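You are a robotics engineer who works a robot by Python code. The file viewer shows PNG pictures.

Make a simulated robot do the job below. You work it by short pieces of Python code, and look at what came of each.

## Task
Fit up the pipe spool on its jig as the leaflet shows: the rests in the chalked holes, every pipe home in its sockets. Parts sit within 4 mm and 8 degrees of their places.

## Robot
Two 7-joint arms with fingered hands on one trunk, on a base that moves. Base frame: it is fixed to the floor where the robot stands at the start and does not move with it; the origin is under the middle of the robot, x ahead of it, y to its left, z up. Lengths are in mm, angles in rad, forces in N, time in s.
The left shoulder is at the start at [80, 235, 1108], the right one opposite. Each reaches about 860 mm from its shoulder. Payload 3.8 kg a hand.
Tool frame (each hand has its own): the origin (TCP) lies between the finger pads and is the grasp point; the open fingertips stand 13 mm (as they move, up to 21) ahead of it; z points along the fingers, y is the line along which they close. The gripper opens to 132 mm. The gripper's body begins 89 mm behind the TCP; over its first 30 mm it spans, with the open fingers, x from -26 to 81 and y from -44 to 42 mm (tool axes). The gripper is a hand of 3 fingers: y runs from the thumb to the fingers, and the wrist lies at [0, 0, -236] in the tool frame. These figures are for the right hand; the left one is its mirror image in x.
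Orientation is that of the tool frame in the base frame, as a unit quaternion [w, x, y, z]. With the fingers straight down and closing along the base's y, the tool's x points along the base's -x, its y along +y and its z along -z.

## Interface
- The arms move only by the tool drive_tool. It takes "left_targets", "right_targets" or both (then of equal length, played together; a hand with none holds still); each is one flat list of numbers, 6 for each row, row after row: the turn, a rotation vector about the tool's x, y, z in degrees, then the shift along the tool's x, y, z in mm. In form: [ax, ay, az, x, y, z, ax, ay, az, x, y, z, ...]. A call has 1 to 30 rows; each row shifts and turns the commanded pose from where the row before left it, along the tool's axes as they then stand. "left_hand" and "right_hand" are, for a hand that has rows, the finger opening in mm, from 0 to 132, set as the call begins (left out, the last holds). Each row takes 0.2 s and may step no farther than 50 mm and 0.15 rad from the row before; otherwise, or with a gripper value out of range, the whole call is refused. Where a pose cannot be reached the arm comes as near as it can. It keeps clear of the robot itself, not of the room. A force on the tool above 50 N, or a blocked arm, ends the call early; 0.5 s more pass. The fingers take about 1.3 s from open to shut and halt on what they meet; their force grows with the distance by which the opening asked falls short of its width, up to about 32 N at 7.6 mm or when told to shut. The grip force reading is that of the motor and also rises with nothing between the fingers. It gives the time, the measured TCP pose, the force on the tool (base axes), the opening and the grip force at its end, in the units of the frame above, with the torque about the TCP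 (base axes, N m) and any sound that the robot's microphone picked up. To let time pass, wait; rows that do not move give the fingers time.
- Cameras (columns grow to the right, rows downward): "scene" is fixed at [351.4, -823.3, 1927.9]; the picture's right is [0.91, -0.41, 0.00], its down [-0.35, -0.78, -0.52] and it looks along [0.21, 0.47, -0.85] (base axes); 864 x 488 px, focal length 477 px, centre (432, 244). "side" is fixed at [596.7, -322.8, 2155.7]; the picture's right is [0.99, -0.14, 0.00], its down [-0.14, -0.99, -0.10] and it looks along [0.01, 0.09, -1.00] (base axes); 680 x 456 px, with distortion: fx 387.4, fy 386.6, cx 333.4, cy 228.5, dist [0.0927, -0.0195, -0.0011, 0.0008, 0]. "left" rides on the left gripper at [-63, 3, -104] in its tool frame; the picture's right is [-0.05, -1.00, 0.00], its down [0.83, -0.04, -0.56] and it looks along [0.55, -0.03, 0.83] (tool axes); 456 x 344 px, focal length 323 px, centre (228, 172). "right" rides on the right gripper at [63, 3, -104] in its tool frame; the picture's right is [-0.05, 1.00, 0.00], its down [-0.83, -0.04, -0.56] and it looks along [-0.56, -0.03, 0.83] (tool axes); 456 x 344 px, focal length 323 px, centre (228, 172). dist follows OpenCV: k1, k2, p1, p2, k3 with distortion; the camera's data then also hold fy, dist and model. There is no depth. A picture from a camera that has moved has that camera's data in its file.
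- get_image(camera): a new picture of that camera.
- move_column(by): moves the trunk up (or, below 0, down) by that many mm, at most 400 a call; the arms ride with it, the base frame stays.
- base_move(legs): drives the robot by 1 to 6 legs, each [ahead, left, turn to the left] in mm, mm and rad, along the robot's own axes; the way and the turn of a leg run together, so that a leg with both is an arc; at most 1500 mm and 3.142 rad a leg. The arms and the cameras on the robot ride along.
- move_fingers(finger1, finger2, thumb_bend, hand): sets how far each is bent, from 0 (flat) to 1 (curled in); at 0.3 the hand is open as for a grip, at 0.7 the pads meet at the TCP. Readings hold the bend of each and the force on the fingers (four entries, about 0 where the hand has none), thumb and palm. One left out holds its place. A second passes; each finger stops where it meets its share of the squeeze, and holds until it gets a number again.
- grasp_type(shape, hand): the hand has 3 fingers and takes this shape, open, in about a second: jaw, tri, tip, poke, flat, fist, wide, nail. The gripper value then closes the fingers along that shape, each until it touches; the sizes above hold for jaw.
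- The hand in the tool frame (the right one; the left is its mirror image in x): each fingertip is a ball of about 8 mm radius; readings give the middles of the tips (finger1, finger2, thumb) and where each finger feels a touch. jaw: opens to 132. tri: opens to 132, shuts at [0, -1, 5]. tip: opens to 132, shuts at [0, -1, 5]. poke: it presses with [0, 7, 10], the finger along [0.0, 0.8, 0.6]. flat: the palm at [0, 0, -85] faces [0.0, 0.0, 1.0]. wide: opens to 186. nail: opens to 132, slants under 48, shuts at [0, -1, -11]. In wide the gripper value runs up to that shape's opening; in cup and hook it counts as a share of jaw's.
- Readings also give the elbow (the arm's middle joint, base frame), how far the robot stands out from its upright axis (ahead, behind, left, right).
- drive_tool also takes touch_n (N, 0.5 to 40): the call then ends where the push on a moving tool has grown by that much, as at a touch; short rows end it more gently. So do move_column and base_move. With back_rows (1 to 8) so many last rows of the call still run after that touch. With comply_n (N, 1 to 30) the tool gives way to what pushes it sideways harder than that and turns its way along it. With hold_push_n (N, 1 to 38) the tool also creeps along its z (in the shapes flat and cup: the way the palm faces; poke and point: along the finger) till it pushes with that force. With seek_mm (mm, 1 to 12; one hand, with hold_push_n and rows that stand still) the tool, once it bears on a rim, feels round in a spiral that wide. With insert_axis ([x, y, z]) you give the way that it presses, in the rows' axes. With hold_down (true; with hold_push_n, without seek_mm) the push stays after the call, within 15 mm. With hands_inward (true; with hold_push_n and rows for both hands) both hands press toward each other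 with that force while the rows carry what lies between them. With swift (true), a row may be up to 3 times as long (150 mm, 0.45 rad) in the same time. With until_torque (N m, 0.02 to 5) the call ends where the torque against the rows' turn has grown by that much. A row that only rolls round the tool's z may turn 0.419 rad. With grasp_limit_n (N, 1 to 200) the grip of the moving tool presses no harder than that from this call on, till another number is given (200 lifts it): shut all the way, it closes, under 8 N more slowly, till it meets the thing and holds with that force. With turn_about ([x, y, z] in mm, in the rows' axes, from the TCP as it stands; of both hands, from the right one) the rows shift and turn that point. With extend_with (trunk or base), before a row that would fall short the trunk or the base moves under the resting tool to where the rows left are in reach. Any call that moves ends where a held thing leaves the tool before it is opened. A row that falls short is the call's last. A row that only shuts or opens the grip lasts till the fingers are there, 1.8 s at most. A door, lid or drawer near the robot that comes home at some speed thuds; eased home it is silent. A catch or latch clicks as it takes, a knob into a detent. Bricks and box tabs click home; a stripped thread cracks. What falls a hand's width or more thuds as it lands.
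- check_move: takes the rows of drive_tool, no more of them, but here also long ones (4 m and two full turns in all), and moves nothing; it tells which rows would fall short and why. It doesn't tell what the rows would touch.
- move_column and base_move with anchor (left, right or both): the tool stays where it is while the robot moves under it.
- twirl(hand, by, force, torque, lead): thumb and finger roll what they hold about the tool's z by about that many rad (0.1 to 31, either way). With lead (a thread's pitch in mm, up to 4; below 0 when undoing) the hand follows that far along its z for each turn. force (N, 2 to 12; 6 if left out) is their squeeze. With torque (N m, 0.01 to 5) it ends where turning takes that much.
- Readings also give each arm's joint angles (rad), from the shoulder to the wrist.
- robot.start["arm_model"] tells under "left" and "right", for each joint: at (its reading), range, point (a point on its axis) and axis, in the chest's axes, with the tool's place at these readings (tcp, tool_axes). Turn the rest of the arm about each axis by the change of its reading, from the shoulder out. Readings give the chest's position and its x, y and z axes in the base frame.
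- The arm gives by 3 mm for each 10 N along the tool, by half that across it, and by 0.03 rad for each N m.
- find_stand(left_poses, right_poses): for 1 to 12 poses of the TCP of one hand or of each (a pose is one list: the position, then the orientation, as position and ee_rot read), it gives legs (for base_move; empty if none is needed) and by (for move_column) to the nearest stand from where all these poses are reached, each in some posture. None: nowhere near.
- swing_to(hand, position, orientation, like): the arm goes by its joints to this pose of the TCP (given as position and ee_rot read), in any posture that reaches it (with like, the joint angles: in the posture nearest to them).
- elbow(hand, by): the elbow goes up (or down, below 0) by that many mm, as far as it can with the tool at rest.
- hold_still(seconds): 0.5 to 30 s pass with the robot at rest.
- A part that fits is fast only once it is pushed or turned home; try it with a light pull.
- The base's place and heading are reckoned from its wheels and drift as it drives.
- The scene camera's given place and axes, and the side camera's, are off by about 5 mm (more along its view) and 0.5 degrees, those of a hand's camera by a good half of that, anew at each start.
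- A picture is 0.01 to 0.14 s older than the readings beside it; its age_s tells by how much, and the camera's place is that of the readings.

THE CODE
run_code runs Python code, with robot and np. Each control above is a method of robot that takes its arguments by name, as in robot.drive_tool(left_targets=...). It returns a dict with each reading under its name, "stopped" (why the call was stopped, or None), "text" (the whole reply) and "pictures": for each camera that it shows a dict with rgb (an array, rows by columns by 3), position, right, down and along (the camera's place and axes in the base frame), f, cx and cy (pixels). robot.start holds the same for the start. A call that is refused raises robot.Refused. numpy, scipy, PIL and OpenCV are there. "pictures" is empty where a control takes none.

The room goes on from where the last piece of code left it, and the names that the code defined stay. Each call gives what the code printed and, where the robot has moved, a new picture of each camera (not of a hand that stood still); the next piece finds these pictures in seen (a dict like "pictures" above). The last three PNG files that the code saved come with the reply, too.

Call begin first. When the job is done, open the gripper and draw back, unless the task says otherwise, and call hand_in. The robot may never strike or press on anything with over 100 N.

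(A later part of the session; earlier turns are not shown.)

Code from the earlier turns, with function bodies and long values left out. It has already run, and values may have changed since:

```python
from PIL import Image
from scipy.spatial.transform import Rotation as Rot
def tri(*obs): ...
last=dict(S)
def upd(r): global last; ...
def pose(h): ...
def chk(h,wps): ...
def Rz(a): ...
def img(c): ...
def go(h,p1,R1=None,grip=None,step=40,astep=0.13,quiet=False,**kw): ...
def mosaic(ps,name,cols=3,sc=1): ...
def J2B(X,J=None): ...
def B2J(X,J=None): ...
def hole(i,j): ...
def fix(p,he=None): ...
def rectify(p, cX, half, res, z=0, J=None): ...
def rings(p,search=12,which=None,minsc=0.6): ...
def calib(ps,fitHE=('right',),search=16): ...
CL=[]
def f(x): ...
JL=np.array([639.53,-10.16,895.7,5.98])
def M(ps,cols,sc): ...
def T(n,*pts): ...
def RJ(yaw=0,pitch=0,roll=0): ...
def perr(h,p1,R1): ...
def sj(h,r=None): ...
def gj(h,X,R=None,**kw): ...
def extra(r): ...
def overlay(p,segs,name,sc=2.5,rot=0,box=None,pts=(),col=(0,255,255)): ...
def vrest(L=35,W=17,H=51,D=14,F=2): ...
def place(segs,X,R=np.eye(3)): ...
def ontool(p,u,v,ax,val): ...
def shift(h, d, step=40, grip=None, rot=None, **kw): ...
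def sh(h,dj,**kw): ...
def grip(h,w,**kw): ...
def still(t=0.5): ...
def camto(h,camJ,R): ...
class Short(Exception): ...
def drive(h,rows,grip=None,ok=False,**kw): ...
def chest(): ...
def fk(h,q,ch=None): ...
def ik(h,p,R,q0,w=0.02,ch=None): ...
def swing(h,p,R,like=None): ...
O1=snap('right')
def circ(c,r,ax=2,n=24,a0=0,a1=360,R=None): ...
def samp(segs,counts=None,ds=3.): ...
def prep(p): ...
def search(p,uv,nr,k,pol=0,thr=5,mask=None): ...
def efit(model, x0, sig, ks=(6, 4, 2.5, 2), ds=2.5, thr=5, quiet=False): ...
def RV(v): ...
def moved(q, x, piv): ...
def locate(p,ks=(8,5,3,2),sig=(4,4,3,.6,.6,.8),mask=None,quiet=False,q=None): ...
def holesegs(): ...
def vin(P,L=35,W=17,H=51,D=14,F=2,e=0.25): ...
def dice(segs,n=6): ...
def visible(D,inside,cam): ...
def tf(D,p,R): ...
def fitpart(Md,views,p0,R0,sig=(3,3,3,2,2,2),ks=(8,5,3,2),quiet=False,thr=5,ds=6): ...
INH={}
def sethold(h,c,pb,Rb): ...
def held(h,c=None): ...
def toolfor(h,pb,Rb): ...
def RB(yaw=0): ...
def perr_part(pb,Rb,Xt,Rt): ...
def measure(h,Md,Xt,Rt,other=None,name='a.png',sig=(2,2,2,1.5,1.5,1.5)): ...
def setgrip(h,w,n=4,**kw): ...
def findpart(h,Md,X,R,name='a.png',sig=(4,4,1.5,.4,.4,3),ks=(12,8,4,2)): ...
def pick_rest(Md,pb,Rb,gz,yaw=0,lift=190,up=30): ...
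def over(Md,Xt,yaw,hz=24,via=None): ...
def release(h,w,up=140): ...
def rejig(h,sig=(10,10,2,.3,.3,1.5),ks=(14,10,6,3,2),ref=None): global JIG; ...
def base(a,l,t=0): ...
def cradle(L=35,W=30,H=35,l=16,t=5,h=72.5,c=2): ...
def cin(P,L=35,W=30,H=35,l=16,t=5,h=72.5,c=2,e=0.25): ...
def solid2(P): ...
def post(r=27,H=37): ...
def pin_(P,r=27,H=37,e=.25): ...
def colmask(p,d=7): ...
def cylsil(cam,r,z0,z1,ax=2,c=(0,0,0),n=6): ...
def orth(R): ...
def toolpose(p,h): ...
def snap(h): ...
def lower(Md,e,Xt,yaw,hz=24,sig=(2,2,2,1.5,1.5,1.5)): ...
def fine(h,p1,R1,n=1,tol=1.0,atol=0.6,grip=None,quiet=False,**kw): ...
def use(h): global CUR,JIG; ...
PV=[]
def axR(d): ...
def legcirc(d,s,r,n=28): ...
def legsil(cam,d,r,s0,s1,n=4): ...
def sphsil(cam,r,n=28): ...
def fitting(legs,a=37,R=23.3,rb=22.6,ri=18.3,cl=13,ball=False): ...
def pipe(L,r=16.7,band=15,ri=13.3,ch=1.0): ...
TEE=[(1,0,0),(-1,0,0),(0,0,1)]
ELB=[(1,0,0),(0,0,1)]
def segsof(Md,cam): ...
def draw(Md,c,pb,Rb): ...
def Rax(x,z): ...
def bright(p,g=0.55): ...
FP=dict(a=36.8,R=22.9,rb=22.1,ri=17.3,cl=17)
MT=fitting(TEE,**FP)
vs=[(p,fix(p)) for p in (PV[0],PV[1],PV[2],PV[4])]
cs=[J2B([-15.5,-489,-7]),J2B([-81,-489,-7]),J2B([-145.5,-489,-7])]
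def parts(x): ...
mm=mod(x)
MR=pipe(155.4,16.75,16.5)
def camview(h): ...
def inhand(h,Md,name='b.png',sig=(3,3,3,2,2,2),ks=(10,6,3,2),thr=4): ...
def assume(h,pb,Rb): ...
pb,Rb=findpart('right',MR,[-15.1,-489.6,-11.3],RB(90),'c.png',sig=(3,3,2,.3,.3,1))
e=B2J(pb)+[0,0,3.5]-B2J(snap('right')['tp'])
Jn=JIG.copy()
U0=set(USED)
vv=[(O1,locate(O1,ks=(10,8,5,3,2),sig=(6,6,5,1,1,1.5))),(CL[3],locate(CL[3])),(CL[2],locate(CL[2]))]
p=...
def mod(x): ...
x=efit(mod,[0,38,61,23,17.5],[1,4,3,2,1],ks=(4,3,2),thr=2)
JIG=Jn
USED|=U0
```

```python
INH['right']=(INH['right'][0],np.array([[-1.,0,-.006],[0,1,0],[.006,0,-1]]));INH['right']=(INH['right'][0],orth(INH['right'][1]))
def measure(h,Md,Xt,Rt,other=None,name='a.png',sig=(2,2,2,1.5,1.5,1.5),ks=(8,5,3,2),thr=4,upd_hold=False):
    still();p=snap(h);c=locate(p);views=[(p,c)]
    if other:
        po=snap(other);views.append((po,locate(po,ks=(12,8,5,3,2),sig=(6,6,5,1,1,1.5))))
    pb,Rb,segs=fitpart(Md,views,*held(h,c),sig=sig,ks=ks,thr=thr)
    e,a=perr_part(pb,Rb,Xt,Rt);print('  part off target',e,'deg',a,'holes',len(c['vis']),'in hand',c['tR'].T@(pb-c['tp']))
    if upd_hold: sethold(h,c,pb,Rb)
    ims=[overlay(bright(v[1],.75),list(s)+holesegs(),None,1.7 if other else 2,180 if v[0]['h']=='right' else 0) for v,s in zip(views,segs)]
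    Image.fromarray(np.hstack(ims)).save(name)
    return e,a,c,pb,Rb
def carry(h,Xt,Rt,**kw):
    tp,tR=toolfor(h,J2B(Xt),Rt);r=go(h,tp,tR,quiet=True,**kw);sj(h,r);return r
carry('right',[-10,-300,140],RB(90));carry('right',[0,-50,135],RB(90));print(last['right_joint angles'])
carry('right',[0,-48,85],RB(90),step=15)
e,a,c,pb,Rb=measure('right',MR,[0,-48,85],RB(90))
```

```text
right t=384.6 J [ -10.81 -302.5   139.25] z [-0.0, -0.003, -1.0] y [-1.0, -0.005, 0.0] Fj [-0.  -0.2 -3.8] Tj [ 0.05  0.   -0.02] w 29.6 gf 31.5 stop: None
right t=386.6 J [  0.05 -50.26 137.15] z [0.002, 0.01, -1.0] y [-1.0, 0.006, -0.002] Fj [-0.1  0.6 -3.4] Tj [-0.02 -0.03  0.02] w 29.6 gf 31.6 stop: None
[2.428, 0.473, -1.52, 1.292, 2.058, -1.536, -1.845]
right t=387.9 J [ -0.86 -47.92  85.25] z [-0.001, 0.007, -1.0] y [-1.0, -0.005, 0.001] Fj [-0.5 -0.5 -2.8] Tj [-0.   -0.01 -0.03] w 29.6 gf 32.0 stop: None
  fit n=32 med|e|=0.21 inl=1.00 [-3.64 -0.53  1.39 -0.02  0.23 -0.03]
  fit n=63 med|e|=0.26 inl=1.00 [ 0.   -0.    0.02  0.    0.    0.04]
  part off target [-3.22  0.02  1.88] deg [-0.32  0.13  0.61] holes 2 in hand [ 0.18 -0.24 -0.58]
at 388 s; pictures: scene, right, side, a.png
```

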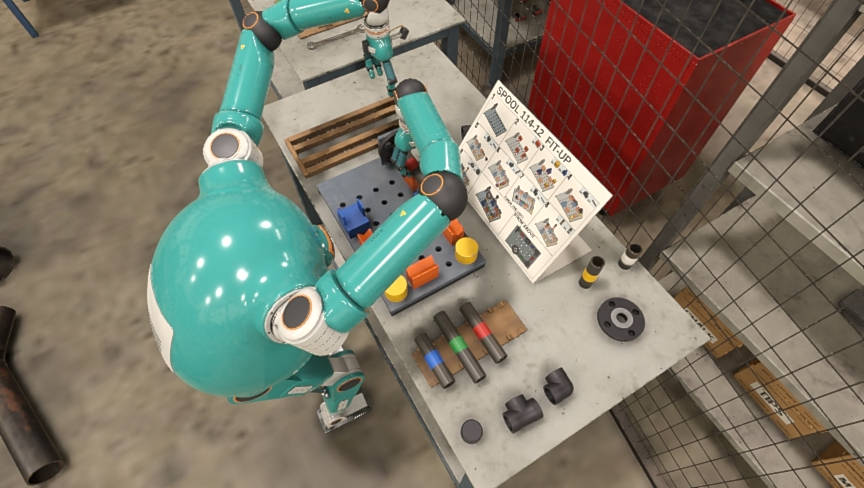

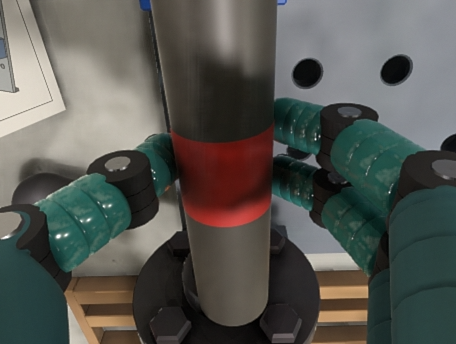

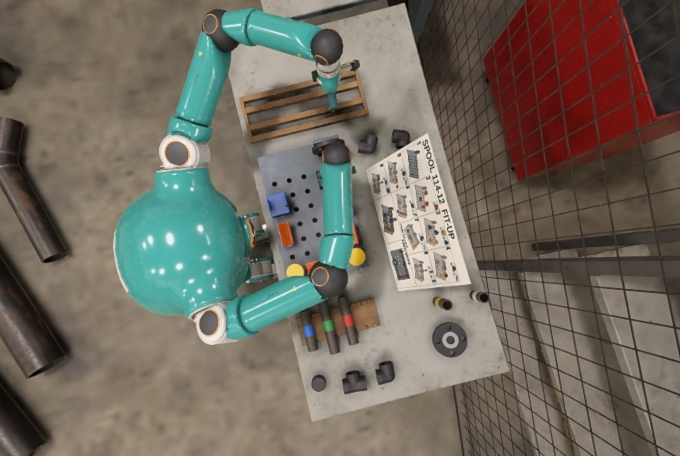

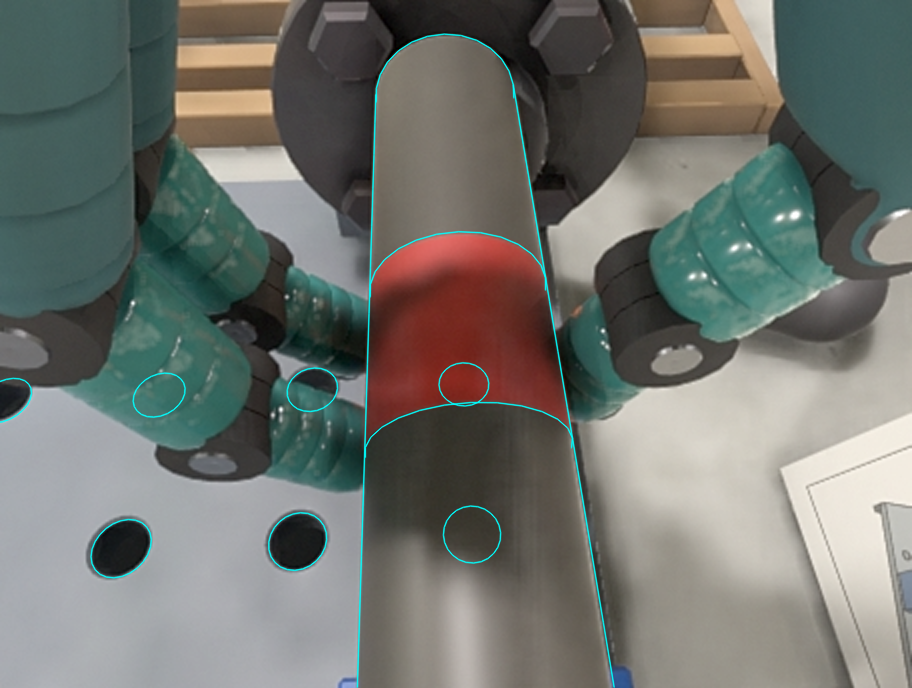

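```python
def correct(h,e,a,piv=None,gain=1,**kw):
    # undo position error e (jig axes) and angle error a (deg, jig axes) of a held part
    Rj=Rz(JIG[3]);rot=-np.radians(Rj@np.array(a,float));p,R=pose(h)
    d=-Rj@np.array(e,float)
    if piv is not None: d=d+(Rot.from_rotvec(rot).as_matrix()-np.eye(3))@(p-piv)
    r=shift(h,d,rot=rot,**kw);sj(h,r);return r
correct('right',[e[0],e[1],10],[a[0],0,a[2]])
e,a,c,pb,Rb=measure('right',MR,[0,-48,62],RB(90))
sh('right',[-e[0],0,-e[2]+5],step=3,touch_n=4,ok=True)
r=sh('right',[0,0,-9],step=1.5,touch_n=4,ok=True)
e,a,c,pb,Rb=measure('right',MR,[0,-48,62],RB(90));sj('right');print(last['right_finger forces'])
```

```text
right t=388.9 J [  3.77 -47.2   74.25] z [-0.008, 0.012, -1.0] y [-1.0, 0.005, 0.008] Fj [ 0.1 -0.6 -3.5] Tj [0.   0.01 0.  ] w 29.6 gf 31.7 stop: None
  fit n=32 med|e|=0.16 inl=1.00 [-3.41 -0.27  1.27 -0.01  0.16  0.11]
  fit n=62 med|e|=0.41 inl=0.92 [-0.01  0.01 -0.07 -0.17 -0.02 -0.01]
  part off target [ 0.04  0.57 15.15] deg [0.63 0.51 0.28] holes 2 in hand [-0.06 -0.25 -0.54]
right t=390.5 J [  3.75 -46.49  65.75] z [-0.006, 0.01, -1.0] y [-1.0, 0.005, 0.006] Fj [-0.2  0.5 -3.3] Tj [-0.02  0.01  0.01] w 29.6 gf 31.6 stop: None
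right t=392.1 J [  4.1  -46.94  61.25] z [-0.008, 0.015, -1.0] y [-1.0, 0.003, 0.008] Fj [-0.3 -0.5 -0.5] Tj [ 0.    0.03 -0.03] w 29.5 gf 32.5 stop: stopped in row 6 (right hand): the force on the tool changed by as much as was asked; the commanded pose now lies on the row's line, as far along as the tool got
  fit n=34 med|e|=0.23 inl=1.00 [-3.52 -0.6   1.72 -0.04  0.18  0.07]
  fit n=63 med|e|=0.31 inl=0.92 [-0.01 -0.01  0.02 -0.06 -0.01  0.  ]
  part off target [0.46 0.65 0.98] deg [-0.36  0.28  0.07] holes 4 in hand [ 0.17 -0.6  -0.86]
right t=392.7 J [  4.1  -46.94  61.35] z [-0.008, 0.015, -1.0] y [-1.0, 0.003, 0.008] Fj [ 0.4  0.5 -0.9] Tj [0.03 0.05 0.01] w 29.5 gf 32.1 stop: None
[15.3, 15.5, 0.1, 0.0, 30.6, 0.0]
at 393 s; pictures: scene, right, side, a.png
```

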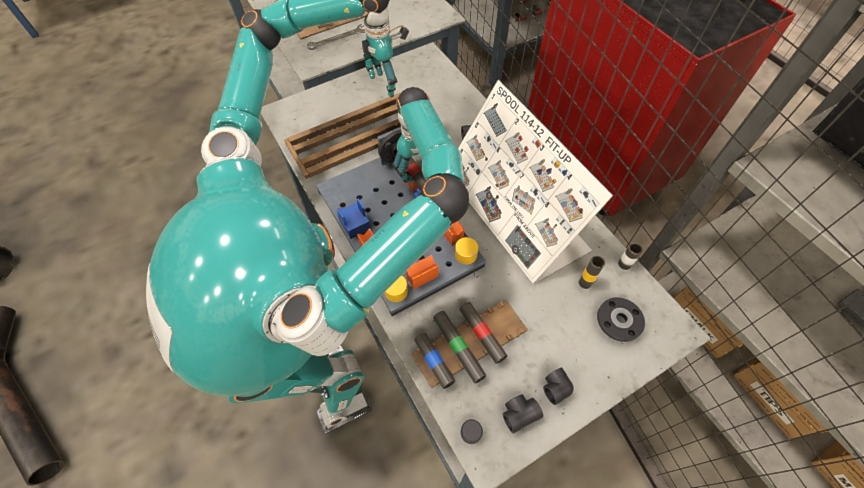

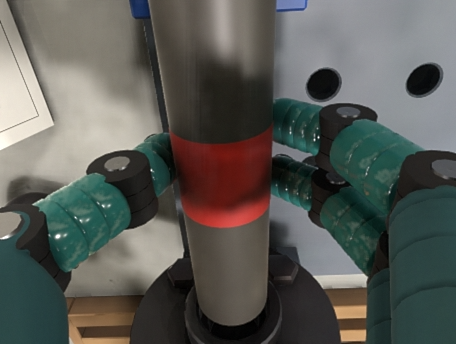

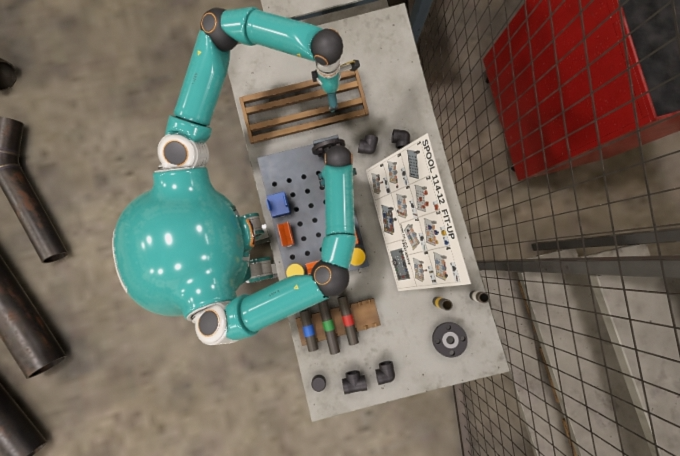

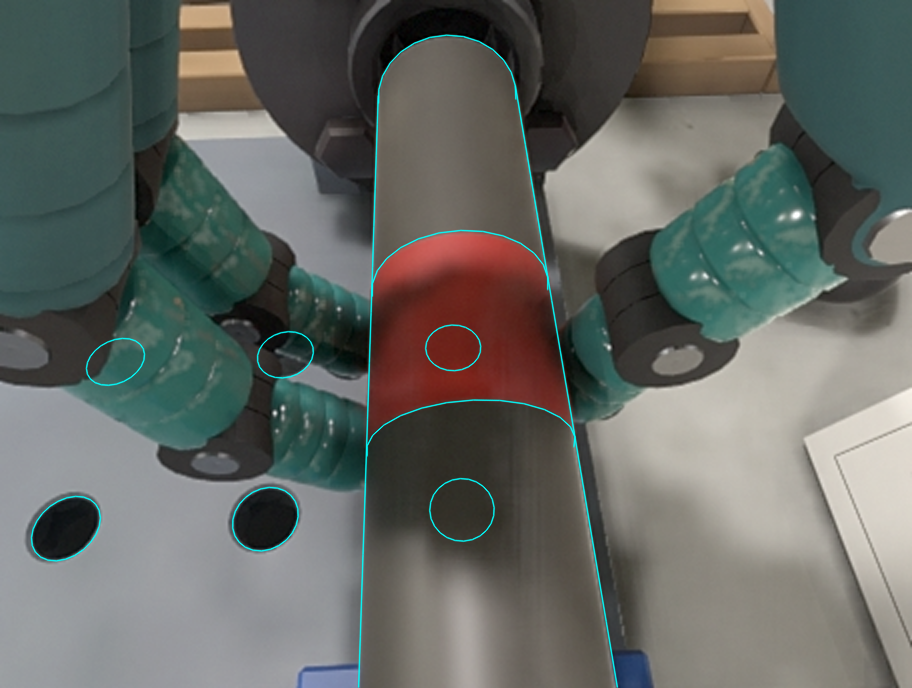

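```python
setgrip('right',42)
e,a,c,pb,Rb=measure('right',MR,[0,-48,62],RB(90),name='b.png')
sh('right',[-0.4,0,3.5])
grip('right',0,grasp_limit_n=20);still();sj('right')
assume('right',pb,Rb)
for i in range(5):
    r=sh('right',[0,6,0],step=1.5,touch_n=9,ok=True)
    if r['stopped']:break
extra(r)
e,a,c,pb,Rb=measure('right',MR,[0,-25,62],RB(90),sig=(2,3,3,1.5,1.5,1.5));sj('right')
```

```text
right t=394.4 J [  4.1  -46.94  61.35] z [-0.005, 0.014, -1.0] y [-1.0, 0.003, 0.005] Fj [0.1 0.3 0.8] Tj [-0.04 -0.    0.  ] w 40.9 gf 0.1 stop: None
  fit n=31 med|e|=0.23 inl=1.00 [-3.77 -0.7   1.39 -0.03  0.21 -0.06]
  fit n=65 med|e|=0.27 inl=0.97 [ 0.   -0.03  0.04 -0.05 -0.01  0.02]
  part off target [0.55 0.4  0.58] deg [-0.59  0.25 -0.19] holes 3 in hand [ 0.35 -0.86 -0.88]
right t=395.4 J [  3.38 -47.86  62.35] z [-0.005, 0.014, -1.0] y [-1.0, 0.003, 0.005] Fj [0.2 0.5 0.5] Tj [ 0.01  0.02 -0.01] w 40.9 gf 0.0 stop: None
right t=397.1 J [  3.22 -47.53  62.15] z [-0.008, 0.012, -1.0] y [-1.0, 0.005, 0.008] Fj [ 0.2 -0.1 -0.5] Tj [-0.   -0.03  0.01] w 28.6 gf 20.1 stop: None
   tips [[11.8, 22.5, 4.6], [-11.9, 22.0, 4.7], [-0.2, -23.4, 3.6]] [9.1, 8.6, 0.0, 0.0, 18.1, 0.1]
right t=397.6 J [  3.05 -47.31  62.35] z [-0.003, 0.013, -1.0] y [-1.0, 0.003, 0.003] Fj [ 0.7 -0.2  0.4] Tj [0.02 0.01 0.02] w 28.6 gf 19.6 stop: None
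right t=398.8 J [  3.06 -41.67  63.15] z [-0.005, 0.012, -1.0] y [-1.0, 0.005, 0.005] Fj [0.4 0.8 0.4] Tj [-0.02 -0.01  0.02] w 28.6 gf 20.1 stop: None
right t=400.1 J [  3.94 -36.33  63.75] z [-0.005, 0.012, -1.0] y [-1.0, 0.005, 0.005] Fj [ 0.3 -1.8  0.1] Tj [-0.01  0.02 -0.01] w 28.4 gf 20.1 stop: None
right t=401.5 J [  1.79 -30.22  64.35] z [-0.005, 0.012, -1.0] y [-1.0, 0.005, 0.005] Fj [0.4 0.1 0.3] Tj [-0.02 -0.03 -0.03] w 28.4 gf 20.2 stop: None
right t=402.7 J [  3.71 -24.61  63.45] z [-0.004, 0.01, -1.0] y [-1.0, 0.006, 0.004] Fj [ 1.2 -5.6 -0.1] Tj [-0.03  0.01 -0.01] w 28.4 gf 20.3 stop: None
right t=404.6 J [  3.82 -24.53  63.35] z [-0.006, 0.0, -1.0] y [-1.0, 0.007, 0.006] Fj [ 0.3 -5.4 -0.5] Tj [ 0.02 -0.    0.02] w 28.4 gf 20.0 stop: stopped in row 5 (right hand): the force on the tool changed by as much as was asked; the commanded pose now lies on the row's line, as far along as the tool got
["right joints allow a turn about the tool's z of: [5.236, -1.222]", "stopped in row 5 (right hand): the force on the tool changed by as much as was asked; the commanded pose now lies on the row's line, as far along as the tool got"]
  fit n=43 med|e|=0.27 inl=1.00 [-4.37 -0.46  0.4  -0.03  0.09  0.15]
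  fit n=57 med|e|=0.34 inl=0.84 [ 0.04 -0.41  0.47 -0.4  -0.05  0.1 ]
  part off target [ 0.03 -1.26  2.45] deg [-2.02  0.17 -0.2 ] holes 4 in hand [ 1.18 -0.92  0.32]
right t=405.1 J [  3.72 -24.51  63.35] z [-0.002, 0.009, -1.0] y [-1.0, 0.007, 0.002] Fj [ 1.3 -5.3 -1.6] Tj [ 0.01 -0.01  0.02] w 28.4 gf 20.2 stop: None
at 405 s; pictures: scene, right, side, b.png, a.png
```

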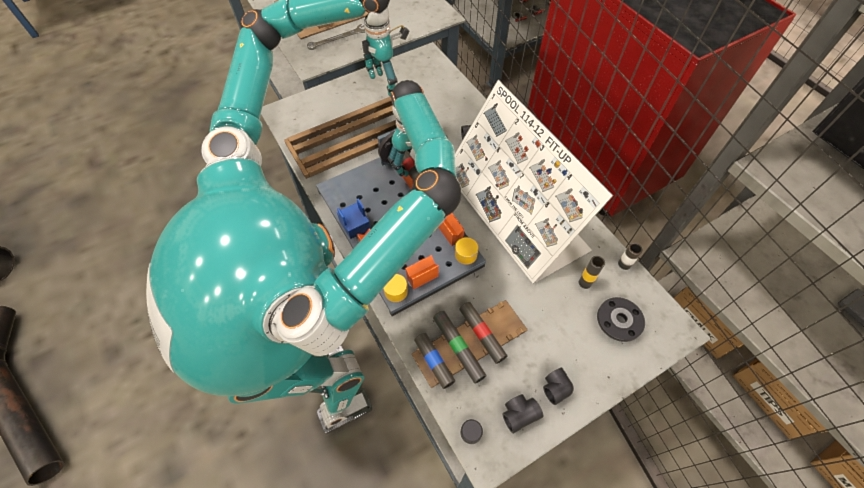

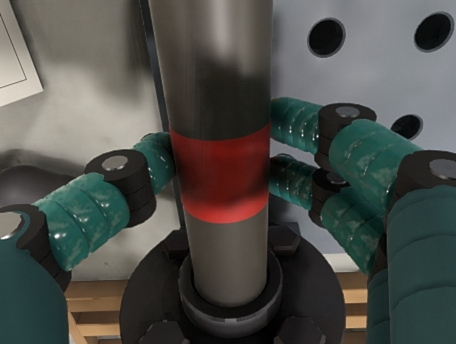

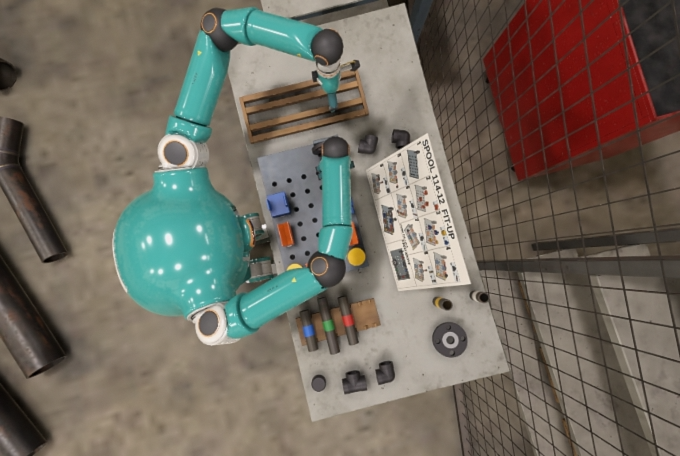

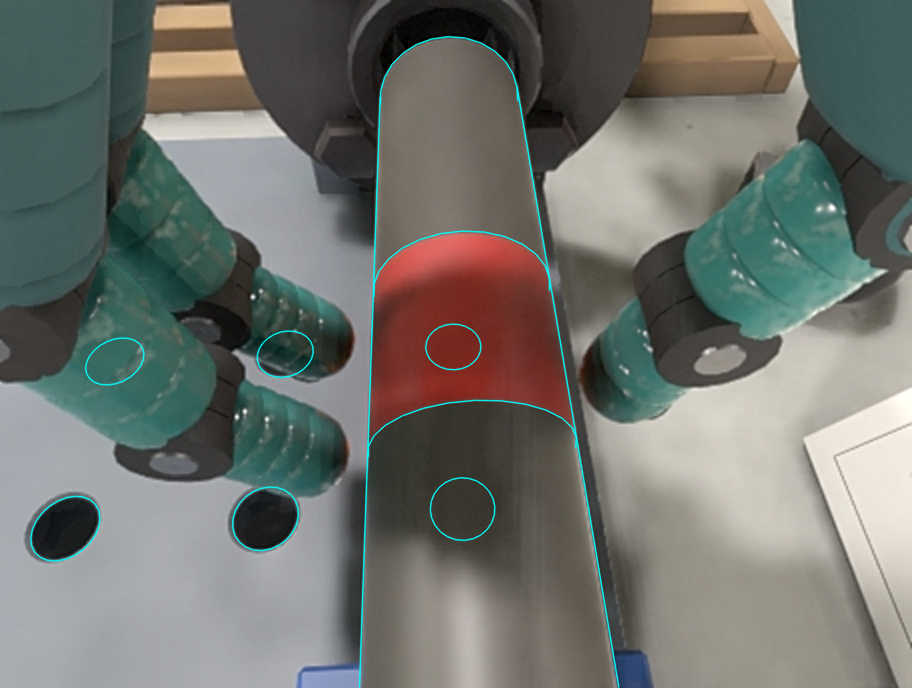

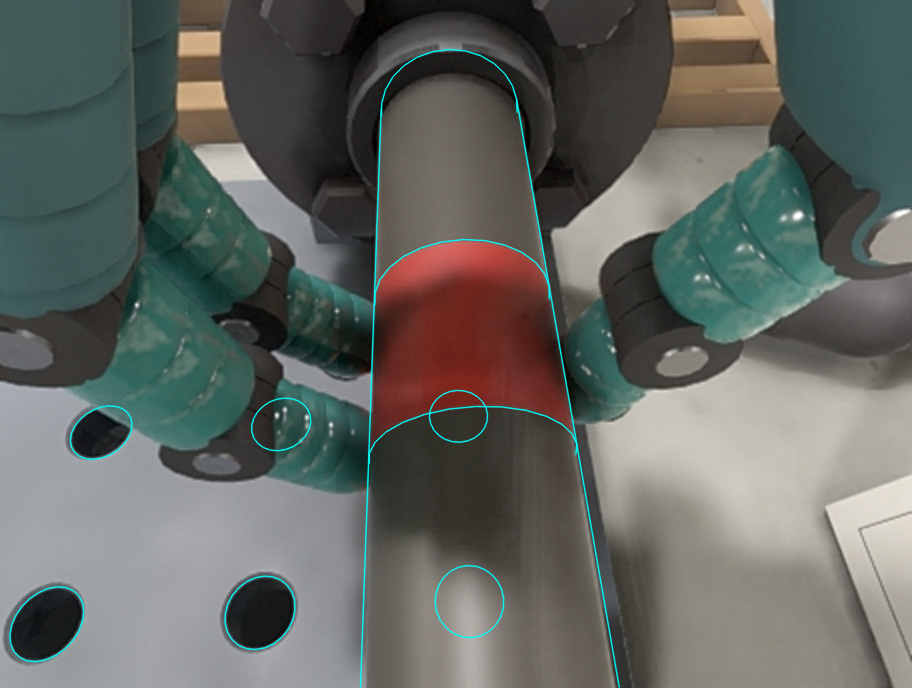

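```python
sh('right',[0,-0.5,0])
setgrip('right',48,grasp_limit_n=200);sh('right',[0,0,40],step=15);gj('right',[-20,-70,150],RJ(90));still()
def pipe_part(L,ends=(1,1)):
    Md=pipe(L,16.75,16.5);D=Md['D'];m=D.mean(1)[:,0]
    keep=~(((m<-L/2+16)&(ends[0]==0))|((m>L/2-16)&(ends[1]==0)))
    Md['D']=D[keep];Md['sil']=lambda cam:legsil(cam,(1,0,0),16.75,-L/2+(1 if ends[0] else 17),L/2-(1 if ends[1] else 17),14);return Md
def check(h,items,name='a.png',sc=2.2):
    still();p=snap(h);c=locate(p,quiet=True);out=[];segs=[]
    for nm,Md,X,R in items:
        pb,Rb,s=fitpart(Md,[(p,c)],J2B(X),R,sig=(2,2,.7,1,1,1),ks=(6,4,3,2),thr=4,quiet=True)
        e,a=perr_part(pb,Rb,X,R);print('  ',nm,'off',e,'deg',a);segs+=list(s[0]);out.append((pb,Rb))
    print('   holes',len(c['vis']));overlay(bright(c,.75),segs+holesegs(),name,sc,180 if h=='right' else 0);return out
check('right',[('red1',pipe_part(155.4,(1,0)),[0,-25,61.7],RB(90))])
gj('right',[-40,-400,160],RJ(90));gj('right',[-112,-690,90],RJ(85),grip=88);print(last['right_joint angles']);still()
pb,Rb=findpart('right',MT,[-112.6,-687.5,-11],Rz(-4.8)@Rax([1,0,0],[0,1,0]),'b.png',sig=(4,4,2,.5,.5,3))
```

```text
right t=405.5 J [  3.82 -24.53  63.35] z [-0.002, 0.009, -1.0] y [-1.0, 0.007, 0.002] Fj [-0.7 -4.7 -0.4] Tj [-0.01 -0.04 -0.05] w 28.4 gf 19.6 stop: None
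right t=407.9 J [  2.36 -23.33  64.15] z [-0.002, 0.009, -1.0] y [-1.0, 0.007, 0.002] Fj [ 0.2 -0.4 -0.7] Tj [-0.04  0.01 -0.01] w 46.9 gf 0.1 stop: None
right t=408.9 J [  2.99 -26.34 103.95] z [-0.002, 0.009, -1.0] y [-1.0, 0.007, 0.002] Fj [-0.4 -0.2  0. ] Tj [-0.01  0.01 -0.01] w 46.9 gf 0.1 stop: None
right t=409.8 J [-20.61 -70.11 150.65] z [-0.001, 0.01, -1.0] y [-1.0, -0.001, 0.001] Fj [ 0.7 -0.4 -0.4] Tj [-0.02 -0.03  0.03] w 46.9 gf 0.1 stop: None
   red1 off [ 1.1   1.34 -0.9 ] deg [ 0.13 -0.    0.01]
   holes 6
right t=413.1 J [ -39.9  -399.81  161.15] z [0.001, -0.004, -1.0] y [-1.0, -0.001, -0.001] Fj [-0.8 -0.2  0.3] Tj [-0.01  0.01  0.02] w 46.9 gf 0.1 stop: None
right t=415.2 J [-112.48 -689.67   91.75] z [0.0, 0.003, -1.0] y [-0.996, 0.089, -0.0] Fj [-0.1  0.2 -1. ] Tj [ 0.02 -0.   -0.03] w 86.5 gf 0.1 stop: None
[2.068, 2.115, -1.606, 1.787, 1.84, -1.614, -2.962]
  fit n=66 med|e|=0.25 inl=1.00 [ 0.01  0.05 -0.19 -0.01 -0.01  0.01]
  found [-110.12 -684.86  -12.4 ] [-89.99   3.71  -3.72]
at 416 s; pictures: scene, right, side, a.png, b.png
```

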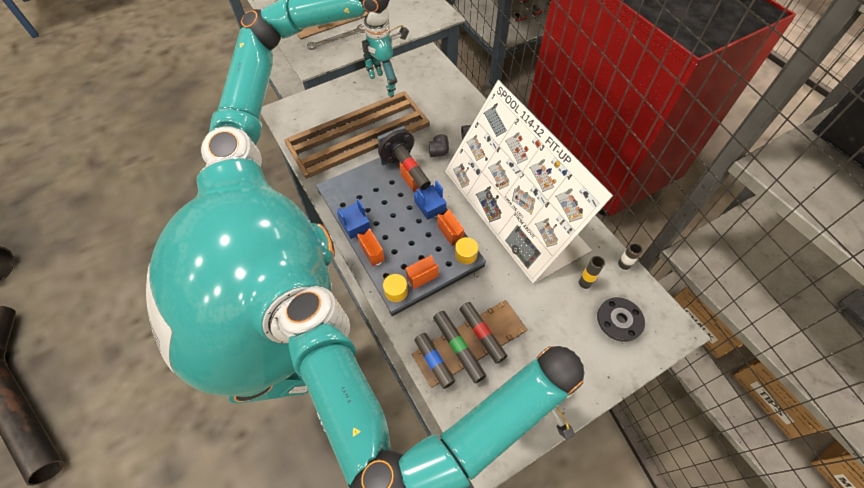

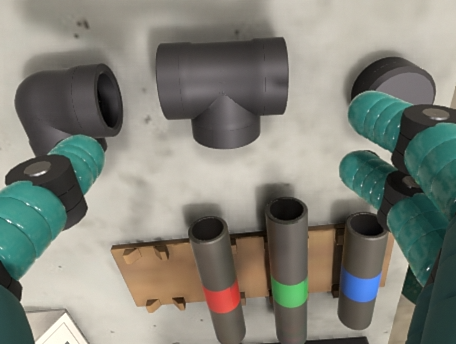

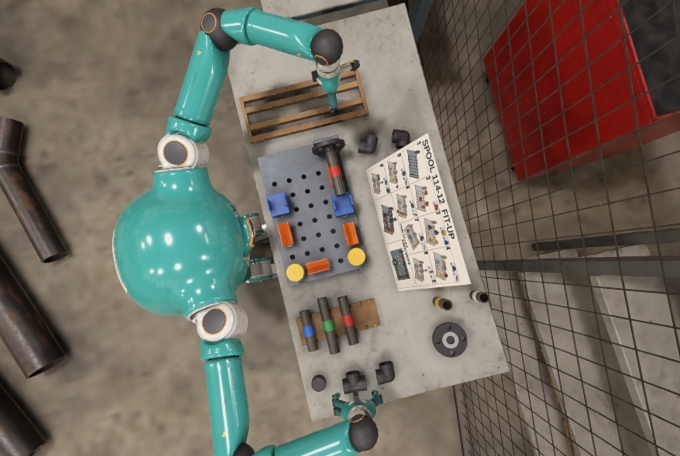

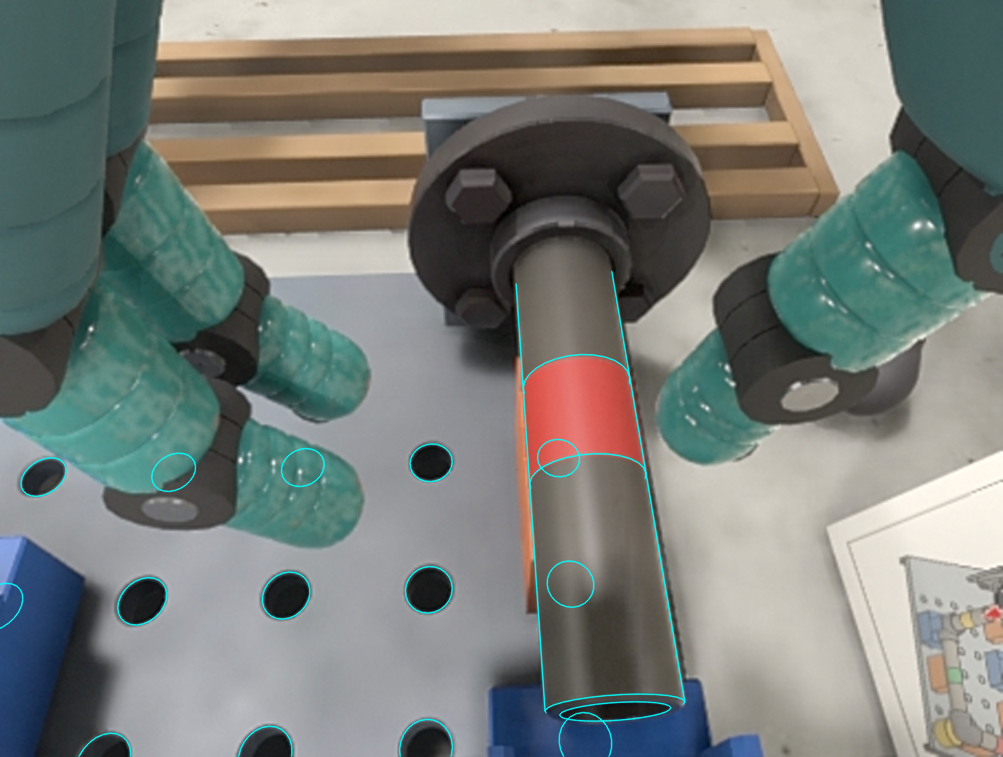

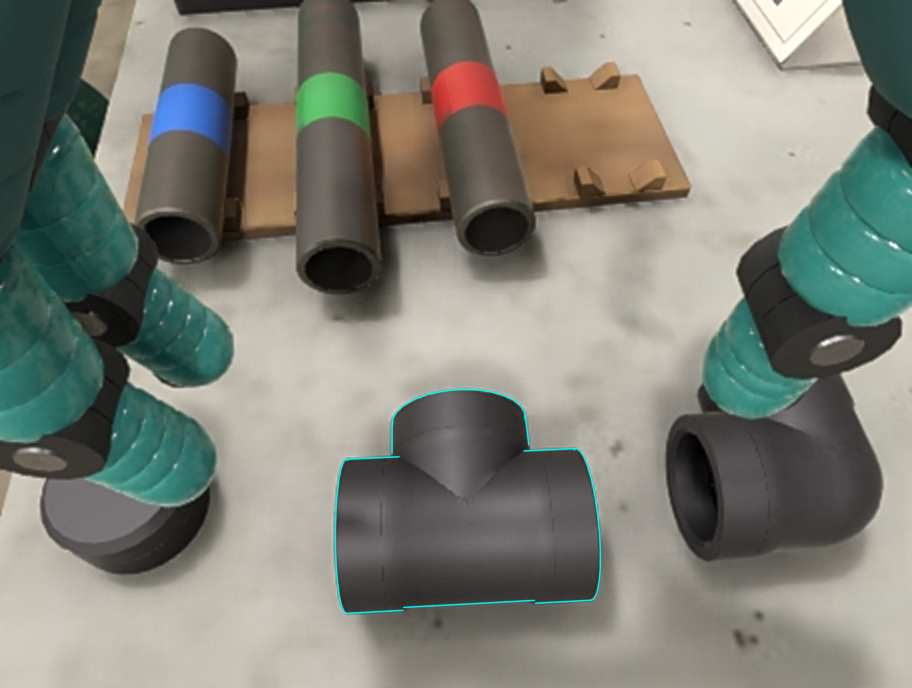

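```python
Xg=B2J(pb)+[0,0,19];Rg=RJ(85.3)
def Rtool(z,y):
    z=np.array(z,float);y=np.array(y,float);z/=np.linalg.norm(z);y=y-z*(y@z);y/=np.linalg.norm(y);return Rz(JIG[3])@np.c_[np.cross(y,z),y,z]
Rh=Rtool([0,1,0],[-1,0,0])
chk('right',[(J2B(Xg+[0,0,30]),Rg),(J2B(Xg),Rg),(J2B(Xg+[0,0,100]),Rg),(J2B([-50,-480,170]),RJ(90)),(J2B([-30,-310,160]),Rh)])
gj('right',Xg+[0,0,40],Rg);print(last['right_joint angles']);still()
pb,Rb=findpart('right',MT,B2J(pb),Rb,'b.png',sig=(3,3,2,.5,.5,2))
```

```text
every row is in reach
right fingertips at the last pose, as now bent (base frame): [[592.0, -323.0, 1039.0], [592.0, -324.0, 1063.0], [696.0, -311.0, 1051.0]]
right t=416.4 J [-110.99 -685.03   45.25] z [0.0, 0.0, -1.0] y [-0.996, 0.084, 0.0] Fj [ 0.2  0.2 -0.7] Tj [ 0.01 -0.01  0.  ] w 86.5 gf 0.1 stop: None
[2.098, 2.105, -1.768, 1.831, 1.798, -1.482, -2.948]
  fit n=66 med|e|=0.24 inl=0.97 [ 0.    0.01  0.02 -0.01 -0.03  0.03]
  found [-110.55 -685.15  -10.62] [-90.02   3.69  -3.86]
at 417 s; pictures: scene, right, side, b.png
```

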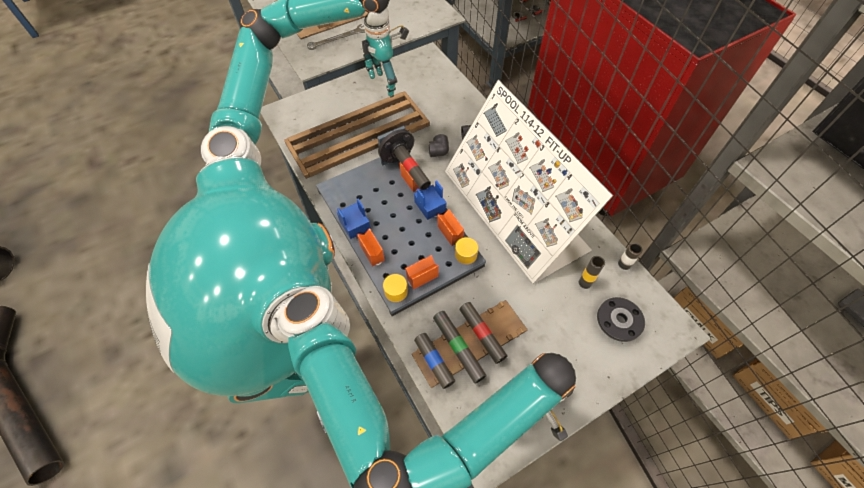

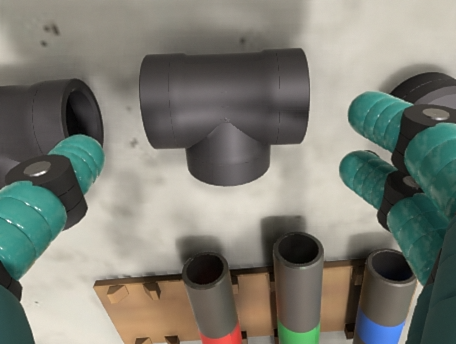

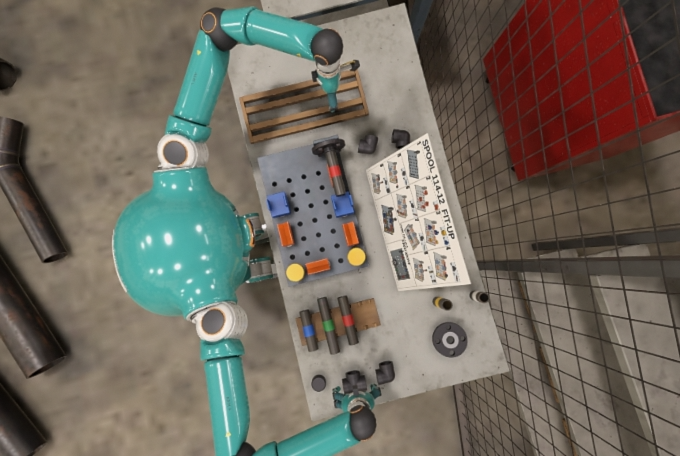

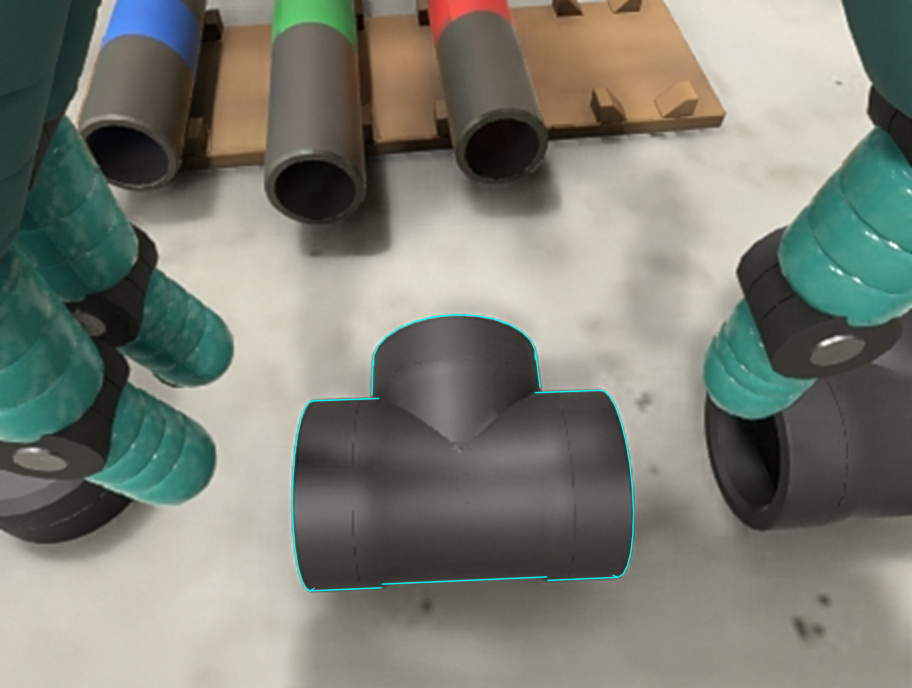

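```python
def descend(h,pb,dz,off=(0,0)):
    e=B2J(pb)+[off[0],off[1],dz]-B2J(snap(h)['tp'])
    sh(h,[e[0],e[1],0]);sh(h,[0,0,e[2]],step=6,touch_n=6)
descend('right',pb,18)
grip('right',0,grasp_limit_n=25);still();assume('right',pb,Rb)
sh('right',[0,0,15],step=5)
inhand('right',MT,sig=(3,3,4,5,5,3));sj('right');print(last['right_fingertips'])
```

```text
right t=417.2 J [-110.32 -685.31   45.85] z [0.003, -0.0, -1.0] y [-0.996, 0.084, -0.003] Fj [0.5 0.2 0.5] Tj [-0.02 -0.01 -0.03] w 86.5 gf 0.0 stop: None
right t=419.1 J [-109.36 -684.12    6.25] z [0.0, 0.0, -1.0] y [-0.996, 0.084, 0.0] Fj [-0.7 -0.1  0.9] Tj [0.   0.02 0.01] w 86.5 gf 0.1 stop: None
right t=422.0 J [-108.63 -684.72    6.25] z [0.0, 0.0, -1.0] y [-0.996, 0.084, 0.0] Fj [ 0.8 -0.4  0. ] Tj [-0.02 -0.01 -0.02] w 57.7 gf 25.5 stop: None
   tips [[11.5, 39.7, 5.4], [-11.5, 41.4, 4.7], [0.2, -31.1, 1.5]] [14.1, 14.2, 0.0, 0.1, 26.8, 0.0]
right t=424.2 J [-109.46 -684.92   20.75] z [0.0, 0.0, -1.0] y [-0.996, 0.084, 0.0] Fj [ 0.   0.2 -5.8] Tj [-0.   -0.02  0.01] w 57.6 gf 25.0 stop: None
  fit n=53 med|e|=0.28 inl=0.98 [ 0.29 -0.54  1.5  -0.99 -2.52 -0.68]
  in hand [ 1.16 -0.69  8.77] [[-0.004, 0.037, -0.999], [-0.989, -0.151, -0.001], [-0.151, 0.988, 0.038]]
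right t=424.7 J [-109.45 -684.82   20.85] z [0.0, 0.0, -1.0] y [-0.996, 0.084, 0.0] Fj [ 0.5 -0.1 -5.3] Tj [-0.02  0.01 -0.01] w 57.6 gf 25.1 stop: None
[[11.5, 39.7, 5.4], [-11.5, 41.4, 4.7], [-0.4, -31.4, 1.1]]
at 425 s; pictures: scene, right, side, b.png
```

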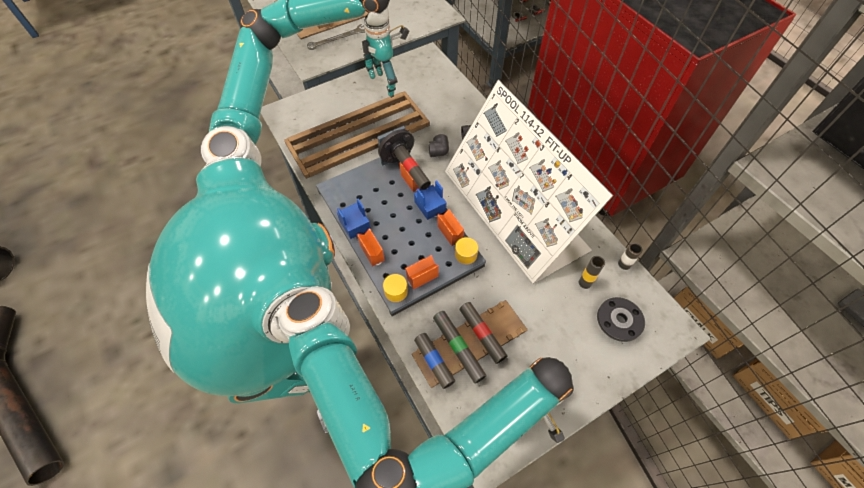

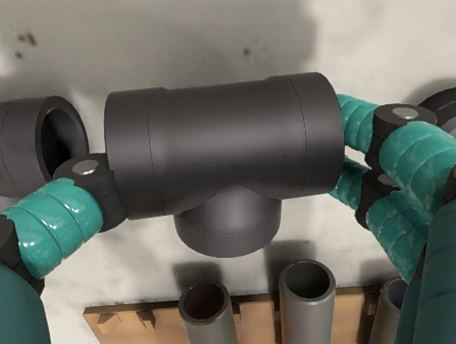

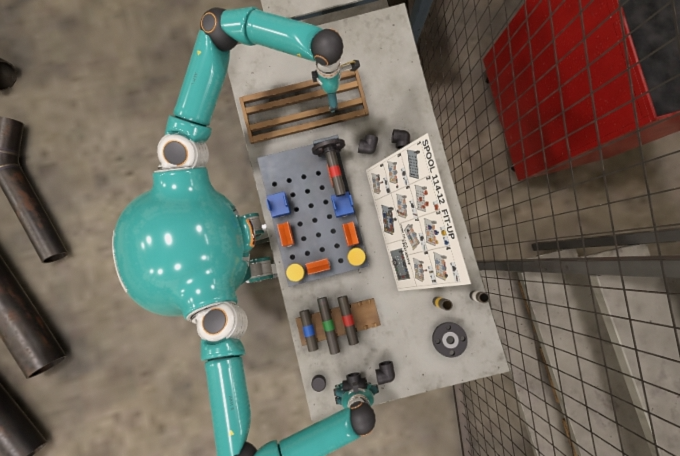

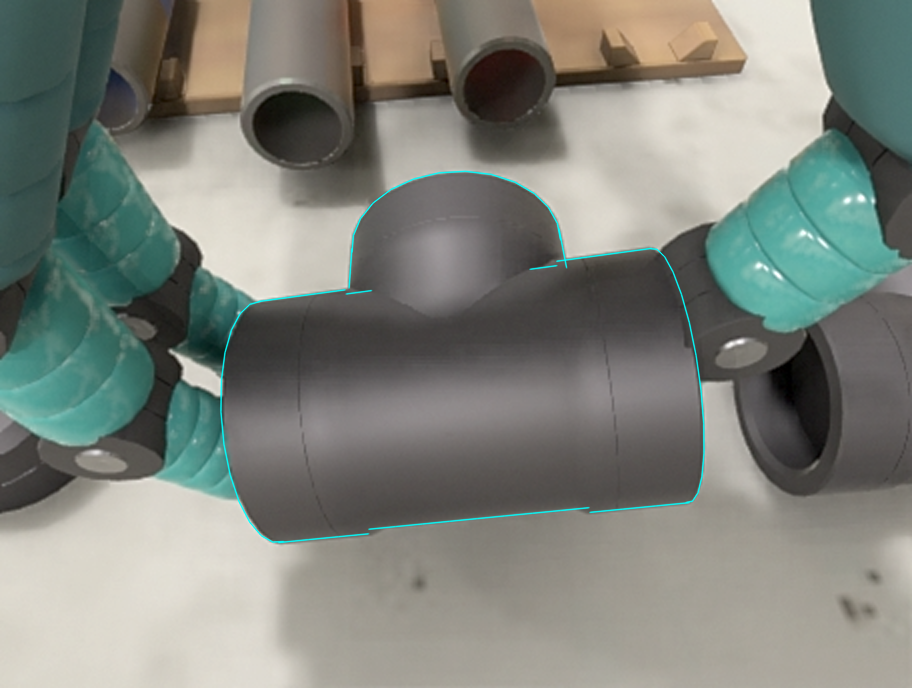

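```python
sh('right',[0,0,110],step=25)
gj('right',[-50,-480,170],RJ(90),step=30);print(last['right_joint angles'])
RTup=Rax([1,0,0],[0,0,1])
carry('right',[-40,-300,150],RTup,step=25,astep=0.1);print(last['right_joint angles'])
inhand('right',MT,sig=(3,3,3,4,4,4));sj('right');print(last['right_fingertips'])
pb,Rb=held('right');print(B2J(pb),Rz(JIG[3]).T@Rb)
```

```text
right t=426.2 J [-110.11 -682.11  131.45] z [0.0, 0.0, -1.0] y [-0.996, 0.084, 0.0] Fj [ 0.6 -0.1 -4.5] Tj [-0.05  0.01  0.02] w 57.7 gf 24.8 stop: None
right t=428.3 J [ -48.92 -482.03  168.85] z [0.005, 0.004, -1.0] y [-1.0, 0.0, -0.005] Fj [ 0.2  0.3 -6. ] Tj [-0.01  0.01  0.03] w 57.5 gf 24.8 stop: None
[2.299, 1.693, -1.48, 1.925, 1.995, -1.754, -2.403]
right t=432.3 J [ -42.04 -308.71  149.35] z [-0.155, 0.987, 0.031] y [-0.988, -0.155, 0.001] Fj [-0.2  0.1 -5.7] Tj [ 0.   -0.05  0.02] w 53.7 gf 24.5 stop: None
[0.817, 1.253, -0.323, 1.775, 2.848, -1.211, -3.014]
  fit n=40 med|e|=0.23 inl=0.90 [-0.02 -0.14  0.03 -1.66 -0.07 -0.21]
  in hand [5.28 1.49 3.68] [[0.059, 0.171, -0.984], [-0.995, -0.069, -0.072], [-0.08, 0.983, 0.166]]
right t=432.8 J [ -42.34 -308.68  149.65] z [-0.157, 0.987, 0.029] y [-0.988, -0.157, 0.001] Fj [-0.4 -0.7 -5. ] Tj [ 0.   -0.04  0.02] w 53.7 gf 24.1 stop: None
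[[12.3, 34.8, 3.7], [-12.1, 39.5, 5.5], [-0.9, -30.8, 3.2]]
[ -44.41 -305.13  144.48] [[ 0.99 -0.09  0.05]
 [ 0.08  0.99  0.15]
 [-0.06 -0.14  0.99]]
at 433 s; pictures: scene, right, side, b.png
```

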